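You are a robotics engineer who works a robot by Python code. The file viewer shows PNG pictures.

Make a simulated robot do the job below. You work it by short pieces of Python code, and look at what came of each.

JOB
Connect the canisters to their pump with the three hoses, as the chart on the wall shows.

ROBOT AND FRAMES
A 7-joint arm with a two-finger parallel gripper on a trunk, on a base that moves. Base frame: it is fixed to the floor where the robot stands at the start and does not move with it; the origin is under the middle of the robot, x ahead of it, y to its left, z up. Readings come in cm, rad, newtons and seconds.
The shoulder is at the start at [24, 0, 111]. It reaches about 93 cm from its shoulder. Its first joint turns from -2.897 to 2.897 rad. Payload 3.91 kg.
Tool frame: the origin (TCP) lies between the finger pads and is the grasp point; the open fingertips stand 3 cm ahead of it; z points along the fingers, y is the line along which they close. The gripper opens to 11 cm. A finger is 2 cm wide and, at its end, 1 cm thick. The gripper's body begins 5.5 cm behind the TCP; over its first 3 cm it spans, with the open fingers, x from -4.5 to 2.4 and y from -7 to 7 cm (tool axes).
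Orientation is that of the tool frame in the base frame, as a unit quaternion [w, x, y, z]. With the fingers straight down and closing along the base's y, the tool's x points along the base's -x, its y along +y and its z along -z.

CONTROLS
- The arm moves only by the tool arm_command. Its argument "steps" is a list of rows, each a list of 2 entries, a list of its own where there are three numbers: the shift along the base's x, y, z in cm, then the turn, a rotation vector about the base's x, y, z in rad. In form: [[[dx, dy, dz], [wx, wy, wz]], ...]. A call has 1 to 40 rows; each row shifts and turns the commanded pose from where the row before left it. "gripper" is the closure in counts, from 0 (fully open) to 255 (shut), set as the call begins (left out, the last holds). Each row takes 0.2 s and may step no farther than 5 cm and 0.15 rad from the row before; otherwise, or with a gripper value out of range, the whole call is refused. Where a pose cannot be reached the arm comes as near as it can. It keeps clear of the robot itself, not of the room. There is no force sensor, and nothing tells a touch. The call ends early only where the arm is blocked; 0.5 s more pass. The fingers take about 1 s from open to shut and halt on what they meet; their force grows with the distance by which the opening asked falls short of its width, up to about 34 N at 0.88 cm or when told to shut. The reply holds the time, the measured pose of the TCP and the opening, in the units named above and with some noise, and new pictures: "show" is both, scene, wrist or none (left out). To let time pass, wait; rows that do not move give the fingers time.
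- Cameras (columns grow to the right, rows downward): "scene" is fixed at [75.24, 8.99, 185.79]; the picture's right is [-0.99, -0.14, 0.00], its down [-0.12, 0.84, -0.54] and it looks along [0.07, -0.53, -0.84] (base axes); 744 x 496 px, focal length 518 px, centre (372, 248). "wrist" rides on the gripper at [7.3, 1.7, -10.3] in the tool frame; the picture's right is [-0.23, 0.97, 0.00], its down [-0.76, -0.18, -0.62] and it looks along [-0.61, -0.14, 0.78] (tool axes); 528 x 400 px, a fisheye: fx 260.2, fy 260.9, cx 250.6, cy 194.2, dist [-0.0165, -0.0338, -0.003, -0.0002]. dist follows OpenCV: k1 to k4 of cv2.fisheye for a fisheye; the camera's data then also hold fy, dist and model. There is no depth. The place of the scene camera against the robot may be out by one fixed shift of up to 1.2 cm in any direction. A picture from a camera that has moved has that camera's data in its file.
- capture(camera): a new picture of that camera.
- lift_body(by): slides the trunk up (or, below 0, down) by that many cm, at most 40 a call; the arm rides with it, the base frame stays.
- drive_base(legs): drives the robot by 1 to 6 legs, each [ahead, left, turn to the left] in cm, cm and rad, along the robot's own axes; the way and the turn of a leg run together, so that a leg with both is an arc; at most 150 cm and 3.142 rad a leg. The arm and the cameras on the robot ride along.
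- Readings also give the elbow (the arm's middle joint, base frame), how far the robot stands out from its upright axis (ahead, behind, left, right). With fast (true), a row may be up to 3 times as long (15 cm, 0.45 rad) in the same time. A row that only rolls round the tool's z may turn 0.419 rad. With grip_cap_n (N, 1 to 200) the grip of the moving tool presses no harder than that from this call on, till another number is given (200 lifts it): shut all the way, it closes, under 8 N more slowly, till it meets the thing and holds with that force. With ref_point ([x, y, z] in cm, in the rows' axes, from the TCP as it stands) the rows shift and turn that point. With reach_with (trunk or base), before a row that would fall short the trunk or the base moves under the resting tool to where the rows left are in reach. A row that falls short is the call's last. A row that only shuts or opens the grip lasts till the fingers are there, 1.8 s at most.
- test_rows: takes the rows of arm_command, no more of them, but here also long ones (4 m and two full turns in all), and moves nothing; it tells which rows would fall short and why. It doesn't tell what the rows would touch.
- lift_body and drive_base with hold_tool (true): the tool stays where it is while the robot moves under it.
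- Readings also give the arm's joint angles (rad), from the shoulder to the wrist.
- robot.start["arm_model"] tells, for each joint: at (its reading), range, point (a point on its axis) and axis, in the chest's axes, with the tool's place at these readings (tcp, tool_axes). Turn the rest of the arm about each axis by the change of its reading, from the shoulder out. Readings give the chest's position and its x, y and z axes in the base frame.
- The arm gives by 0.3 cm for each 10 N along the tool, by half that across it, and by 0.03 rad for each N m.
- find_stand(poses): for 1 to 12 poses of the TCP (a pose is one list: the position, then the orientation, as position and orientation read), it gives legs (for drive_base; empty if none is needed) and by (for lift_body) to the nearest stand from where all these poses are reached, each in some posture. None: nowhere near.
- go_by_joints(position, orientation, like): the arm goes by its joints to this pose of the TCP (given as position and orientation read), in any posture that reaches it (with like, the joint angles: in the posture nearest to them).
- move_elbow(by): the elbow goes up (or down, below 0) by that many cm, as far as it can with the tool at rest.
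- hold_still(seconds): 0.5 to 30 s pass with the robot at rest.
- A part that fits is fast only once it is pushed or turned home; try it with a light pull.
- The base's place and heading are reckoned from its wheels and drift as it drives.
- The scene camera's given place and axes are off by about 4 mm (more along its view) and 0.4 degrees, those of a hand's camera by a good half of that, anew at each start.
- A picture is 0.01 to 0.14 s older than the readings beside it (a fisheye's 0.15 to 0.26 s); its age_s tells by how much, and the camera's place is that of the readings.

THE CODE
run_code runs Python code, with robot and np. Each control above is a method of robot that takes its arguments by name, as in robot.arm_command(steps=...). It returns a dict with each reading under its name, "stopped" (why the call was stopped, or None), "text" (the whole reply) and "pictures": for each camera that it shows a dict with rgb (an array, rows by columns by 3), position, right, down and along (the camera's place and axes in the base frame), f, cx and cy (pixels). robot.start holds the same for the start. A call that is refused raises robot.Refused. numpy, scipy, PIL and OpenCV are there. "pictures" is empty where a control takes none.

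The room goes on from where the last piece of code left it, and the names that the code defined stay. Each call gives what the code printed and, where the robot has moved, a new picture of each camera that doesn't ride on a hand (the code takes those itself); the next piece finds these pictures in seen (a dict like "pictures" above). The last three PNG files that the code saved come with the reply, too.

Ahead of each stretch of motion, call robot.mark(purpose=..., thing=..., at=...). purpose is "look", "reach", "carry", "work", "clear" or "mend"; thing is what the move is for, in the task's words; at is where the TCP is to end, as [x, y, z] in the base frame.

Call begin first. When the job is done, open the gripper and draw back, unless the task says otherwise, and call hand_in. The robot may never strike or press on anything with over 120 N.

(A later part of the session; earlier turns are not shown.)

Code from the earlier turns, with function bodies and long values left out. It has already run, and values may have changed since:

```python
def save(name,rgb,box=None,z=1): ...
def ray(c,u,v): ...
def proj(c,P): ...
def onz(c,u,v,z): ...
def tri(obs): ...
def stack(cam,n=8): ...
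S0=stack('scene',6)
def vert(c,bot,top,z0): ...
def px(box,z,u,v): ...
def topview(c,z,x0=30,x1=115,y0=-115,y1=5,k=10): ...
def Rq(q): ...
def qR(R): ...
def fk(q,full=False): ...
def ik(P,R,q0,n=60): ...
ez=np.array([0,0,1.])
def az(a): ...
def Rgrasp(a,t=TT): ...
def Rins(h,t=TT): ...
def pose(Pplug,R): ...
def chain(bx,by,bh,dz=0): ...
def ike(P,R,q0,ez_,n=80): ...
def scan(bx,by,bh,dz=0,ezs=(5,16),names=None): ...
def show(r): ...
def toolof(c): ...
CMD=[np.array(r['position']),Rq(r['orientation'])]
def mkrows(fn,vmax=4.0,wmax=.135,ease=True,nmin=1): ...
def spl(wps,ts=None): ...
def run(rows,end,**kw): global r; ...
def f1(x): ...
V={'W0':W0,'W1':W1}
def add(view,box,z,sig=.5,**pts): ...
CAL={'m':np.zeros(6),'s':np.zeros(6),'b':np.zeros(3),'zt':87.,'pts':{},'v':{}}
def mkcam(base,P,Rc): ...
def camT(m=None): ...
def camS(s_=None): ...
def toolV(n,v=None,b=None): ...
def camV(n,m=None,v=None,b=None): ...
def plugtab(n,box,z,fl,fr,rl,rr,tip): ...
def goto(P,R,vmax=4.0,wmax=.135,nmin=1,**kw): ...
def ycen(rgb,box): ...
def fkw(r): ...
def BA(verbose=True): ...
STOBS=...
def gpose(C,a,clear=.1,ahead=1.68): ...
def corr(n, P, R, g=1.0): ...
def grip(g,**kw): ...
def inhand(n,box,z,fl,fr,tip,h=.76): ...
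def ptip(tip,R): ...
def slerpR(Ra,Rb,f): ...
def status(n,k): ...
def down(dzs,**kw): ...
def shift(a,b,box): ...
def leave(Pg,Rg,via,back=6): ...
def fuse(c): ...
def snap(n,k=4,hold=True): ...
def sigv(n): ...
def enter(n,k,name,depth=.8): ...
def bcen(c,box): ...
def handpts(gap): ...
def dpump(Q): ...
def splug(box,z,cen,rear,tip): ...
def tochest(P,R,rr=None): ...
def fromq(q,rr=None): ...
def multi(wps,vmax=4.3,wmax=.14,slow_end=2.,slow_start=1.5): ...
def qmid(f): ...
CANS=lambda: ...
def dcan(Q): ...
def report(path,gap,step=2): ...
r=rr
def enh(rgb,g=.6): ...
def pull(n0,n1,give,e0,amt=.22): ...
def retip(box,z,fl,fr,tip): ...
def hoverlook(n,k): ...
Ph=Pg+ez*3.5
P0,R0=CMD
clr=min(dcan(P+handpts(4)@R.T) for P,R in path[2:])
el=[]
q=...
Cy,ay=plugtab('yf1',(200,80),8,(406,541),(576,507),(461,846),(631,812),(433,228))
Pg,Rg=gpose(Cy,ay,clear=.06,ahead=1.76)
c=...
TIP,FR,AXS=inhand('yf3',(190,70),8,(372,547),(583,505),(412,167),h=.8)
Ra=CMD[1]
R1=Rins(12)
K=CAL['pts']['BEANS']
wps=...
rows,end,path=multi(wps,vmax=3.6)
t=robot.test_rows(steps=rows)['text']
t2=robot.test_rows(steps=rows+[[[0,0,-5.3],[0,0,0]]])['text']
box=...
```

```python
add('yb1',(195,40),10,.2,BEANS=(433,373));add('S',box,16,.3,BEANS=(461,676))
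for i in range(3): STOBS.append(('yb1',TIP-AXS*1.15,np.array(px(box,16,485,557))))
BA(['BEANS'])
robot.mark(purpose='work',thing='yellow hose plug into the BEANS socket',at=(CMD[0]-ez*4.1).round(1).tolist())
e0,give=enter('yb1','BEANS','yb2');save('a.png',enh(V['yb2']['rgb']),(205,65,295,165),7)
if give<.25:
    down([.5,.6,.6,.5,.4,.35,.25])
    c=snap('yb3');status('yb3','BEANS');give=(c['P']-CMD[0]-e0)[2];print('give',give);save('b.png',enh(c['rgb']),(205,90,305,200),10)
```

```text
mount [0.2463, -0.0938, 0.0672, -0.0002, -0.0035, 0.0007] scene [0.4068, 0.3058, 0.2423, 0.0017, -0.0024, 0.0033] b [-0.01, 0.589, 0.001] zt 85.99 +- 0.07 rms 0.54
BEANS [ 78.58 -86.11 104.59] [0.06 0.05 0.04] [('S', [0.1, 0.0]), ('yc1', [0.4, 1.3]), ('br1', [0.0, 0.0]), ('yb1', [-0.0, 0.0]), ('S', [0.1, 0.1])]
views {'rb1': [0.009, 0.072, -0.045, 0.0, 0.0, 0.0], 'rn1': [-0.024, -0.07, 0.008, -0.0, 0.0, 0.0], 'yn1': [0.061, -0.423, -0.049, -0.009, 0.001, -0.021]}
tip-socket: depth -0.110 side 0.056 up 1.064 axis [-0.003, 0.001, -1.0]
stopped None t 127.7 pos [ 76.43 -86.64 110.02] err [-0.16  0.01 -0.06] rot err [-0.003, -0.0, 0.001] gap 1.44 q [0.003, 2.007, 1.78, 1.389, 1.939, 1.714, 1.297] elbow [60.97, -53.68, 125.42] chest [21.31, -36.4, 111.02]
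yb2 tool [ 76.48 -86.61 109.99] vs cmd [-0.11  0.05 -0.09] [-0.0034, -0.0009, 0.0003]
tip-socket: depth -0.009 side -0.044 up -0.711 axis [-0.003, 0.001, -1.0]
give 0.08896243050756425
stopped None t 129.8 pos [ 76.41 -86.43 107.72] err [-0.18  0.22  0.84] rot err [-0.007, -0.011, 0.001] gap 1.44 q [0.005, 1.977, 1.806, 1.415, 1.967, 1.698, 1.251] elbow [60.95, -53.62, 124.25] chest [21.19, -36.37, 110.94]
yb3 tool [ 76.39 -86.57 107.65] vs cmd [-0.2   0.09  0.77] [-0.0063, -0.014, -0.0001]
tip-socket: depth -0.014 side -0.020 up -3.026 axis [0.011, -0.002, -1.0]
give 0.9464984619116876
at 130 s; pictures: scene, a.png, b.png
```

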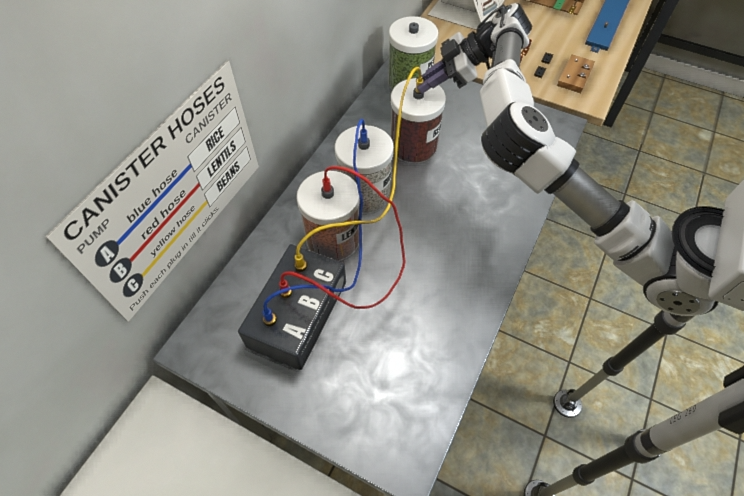

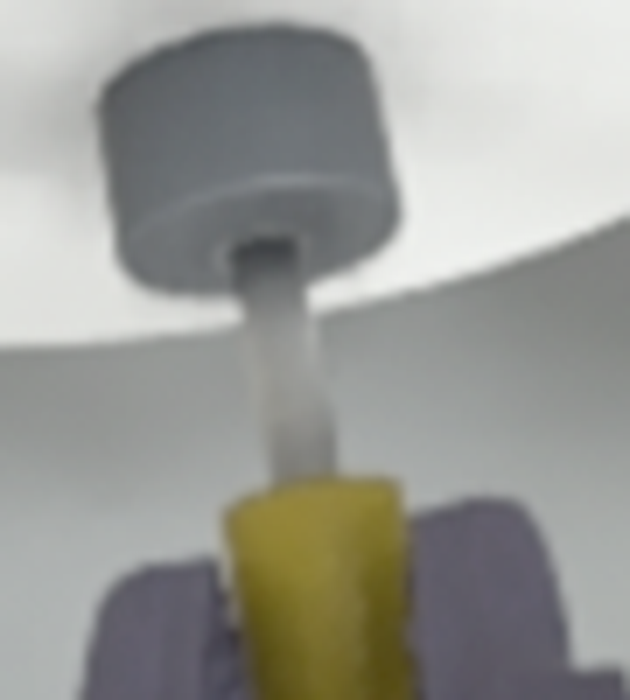

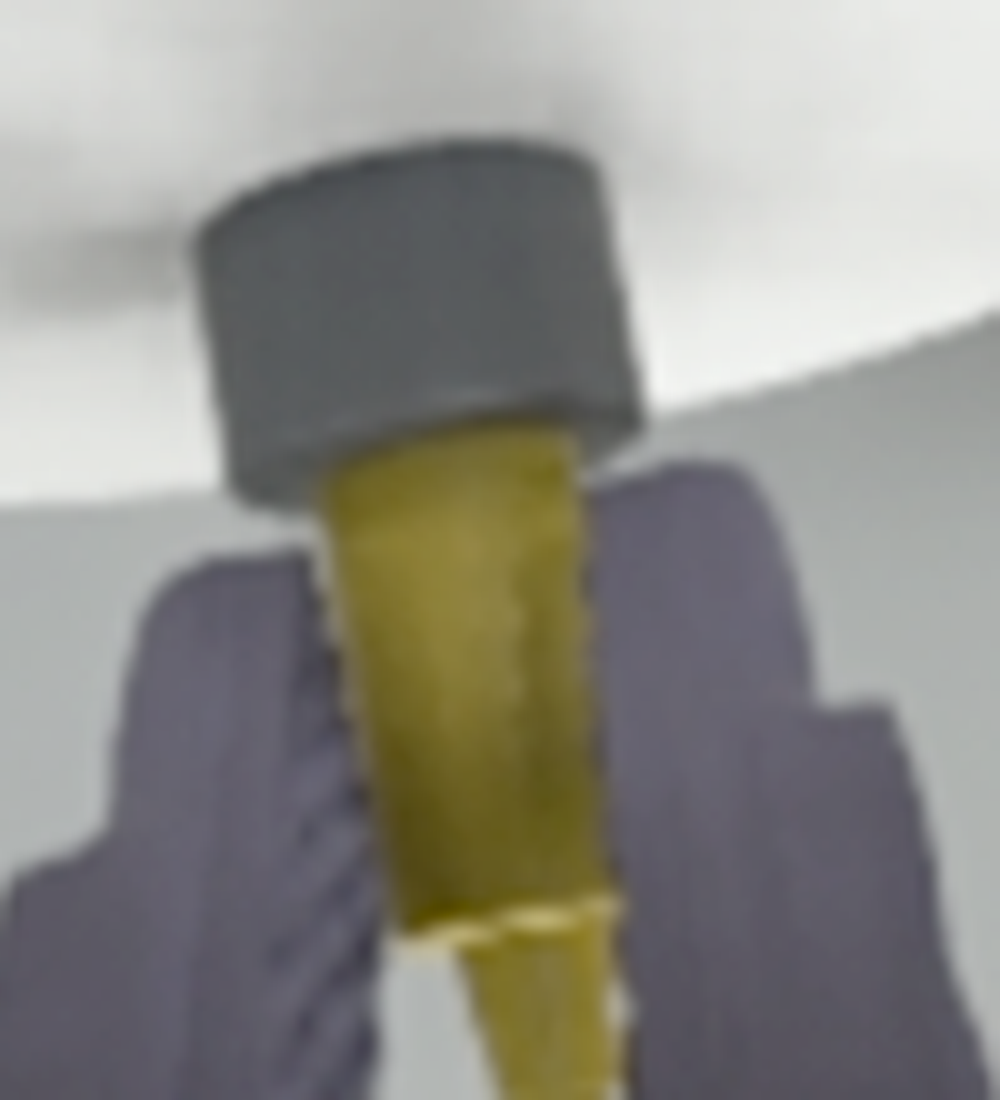

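```python
c=pull('yb3','yb4',.9,e0);save('a.png',enh(c['rgb']),(205,90,305,200),6)
sh=shift(V['yb3'],c,(220,98,275,126))[0]
P0,R0=CMD
rows,end,path=multi([(P0-R0[:,2]*6,R0),(P0+[-14,-1,7],R0)],slow_end=4);t=robot.test_rows(steps=rows)['text'];print(t)
if abs(sh[1])<1.2 and t.startswith('every'):
    robot.mark(purpose='clear',thing='yellow hose plug in the BEANS socket',at=end[0].round(1).tolist())
    grip(162)
    run(rows,end,gripper=0)
    c=snap('end');save('b.png',enh(c['rgb'][::-1,::-1],.8),(0,180,400,400),3.2)
    SE=stack('scene',5);save('c.png',SE['rgb'],(225,5,465,380),3.4)
    for n,b in[('pump',(236,322,270,358)),('len',(296,188,322,222)),('rice',(333,135,352,165)),('beans',(425,85,448,125)),('peas',(388,14,440,45))]:
        try: print(n,shift(S0,SE,b))
        except Exception as e: print(n,'?')
```

```text
stopped None t 131.1 pos [ 76.24 -86.55 107.67] err [-0.35  0.1  -0.33] rot err [-0.003, 0.004, -0.0] gap 1.44 q [0.0, 1.981, 1.801, 1.41, 1.951, 1.696, 1.265] elbow [61.18, -54.0, 124.68] chest [21.31, -36.47, 110.99]
yb4 tool [ 76.34 -86.58 107.68] vs cmd [-0.25  0.08 -0.32] [-0.0046, 0.0073, -0.004]
pull give -0.14110061846854194 socket shift px (array([-0.01, -0.41], dtype=float32), 1.0) plug shift (array([-0.02, -0.01], dtype=float32), 1.0)
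every row is in reach
stopped None t 132.4 pos [ 76.57 -86.49 107.92] err [-0.02  0.16 -0.08] rot err [-0.003, -0.0, -0.003] gap 4.05 q [-0.002, 1.984, 1.801, 1.412, 1.955, 1.696, 1.267] elbow [61.38, -53.75, 124.62] chest [21.31, -36.44, 111.02]
stopped None t 134.1 pos [ 62.66 -87.53 115.06] err [0.07 0.12 0.06] rot err [-0.006, -0.002, -0.007] gap 10.99 q [0.106, 2.103, 1.669, 1.557, 1.799, 1.946, 1.112] elbow [57.61, -56.04, 128.99] chest [21.39, -36.32, 111.03]
end tool [ 62.68 -87.57 114.99] vs cmd [ 0.09  0.08 -0.01] [-0.003, -0.0018, -0.0035]
pump (array([ 0.13, -0.03], dtype=float32), 0.97)
len (array([-0.03,  0.12], dtype=float32), 1.0)
rice (array([-0.06,  0.02], dtype=float32), 1.0)
beans (array([0.09, 0.1 ], dtype=float32), 0.99)
peas (array([-0.03, -0.05], dtype=float32), 0.99)
at 135 s; pictures: scene, a.png, b.png, c.png
```

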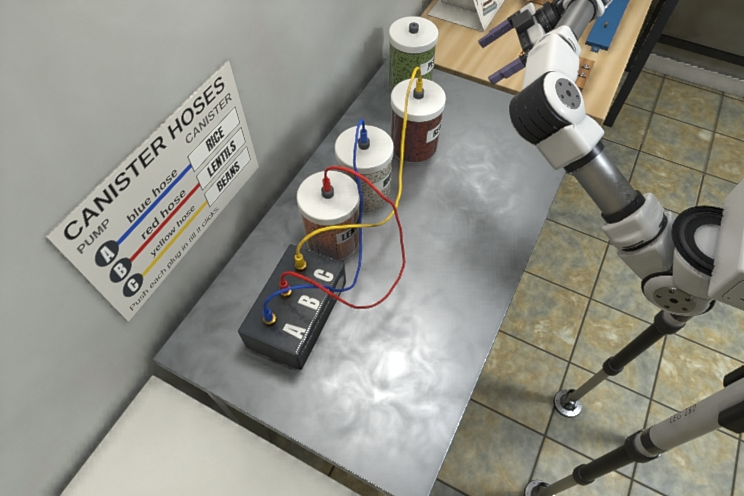

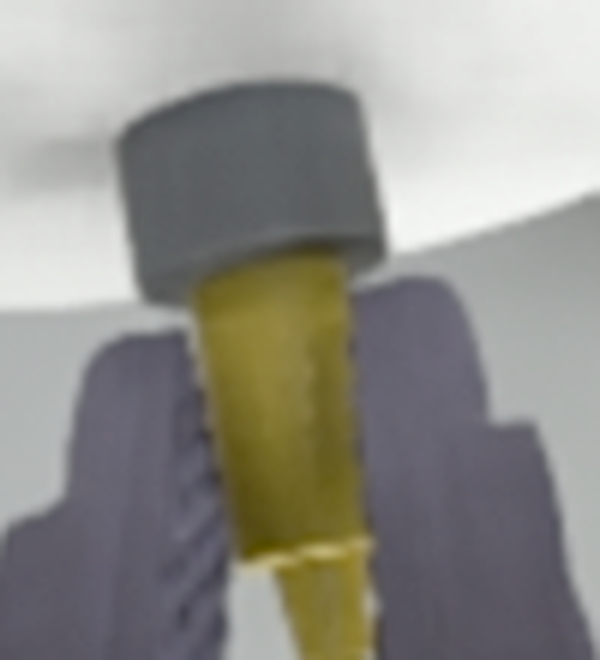

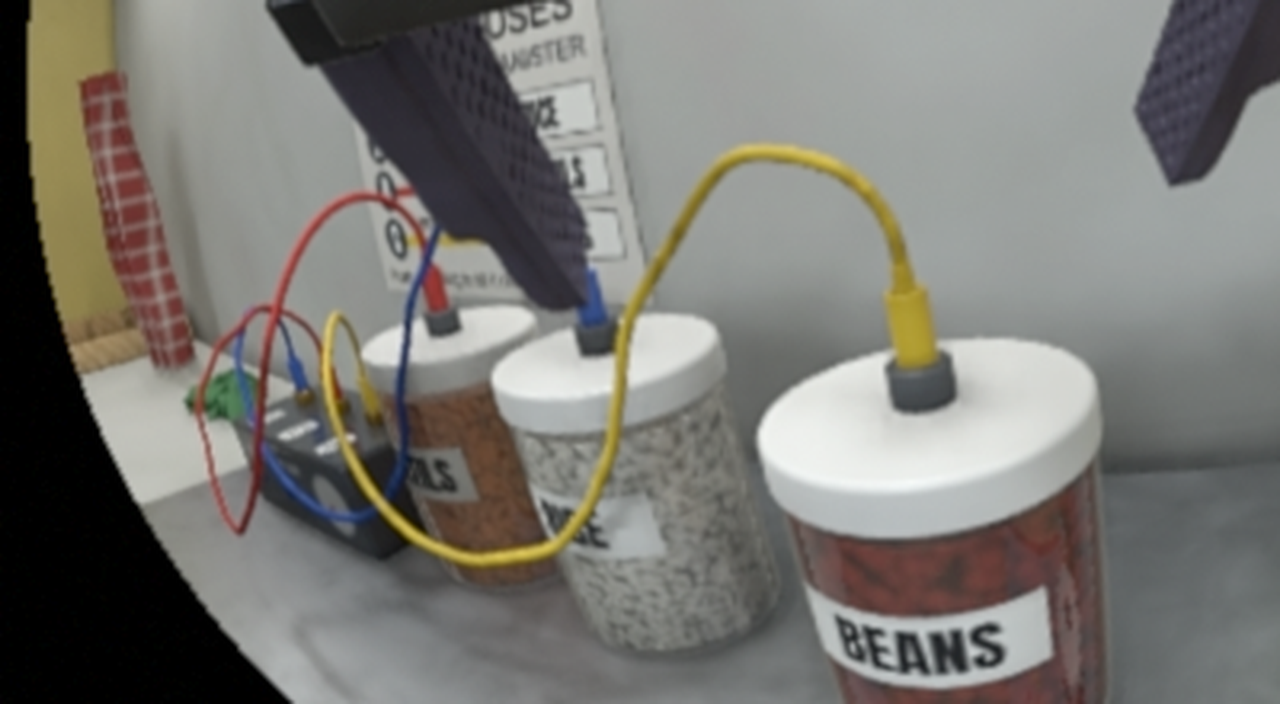

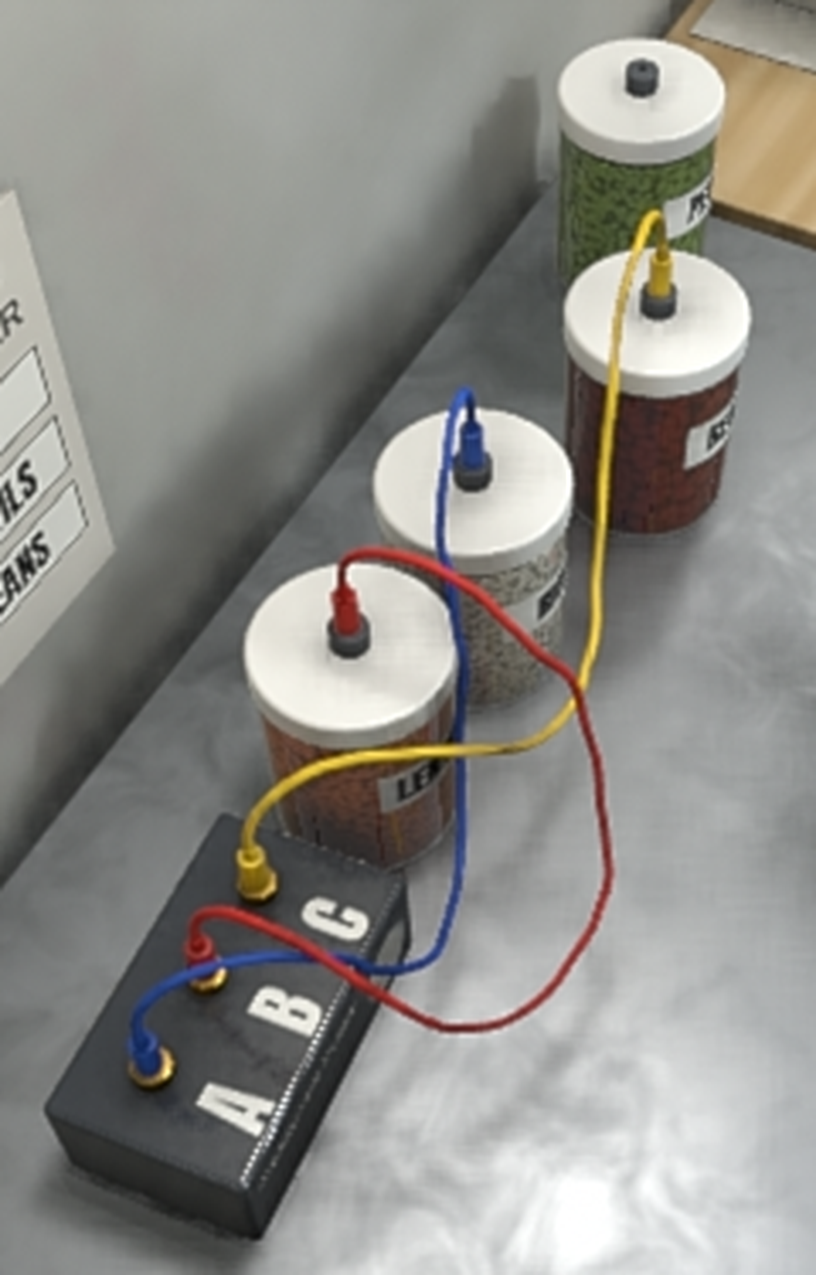

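Request:
hand_in()

```text
Handed in.
```

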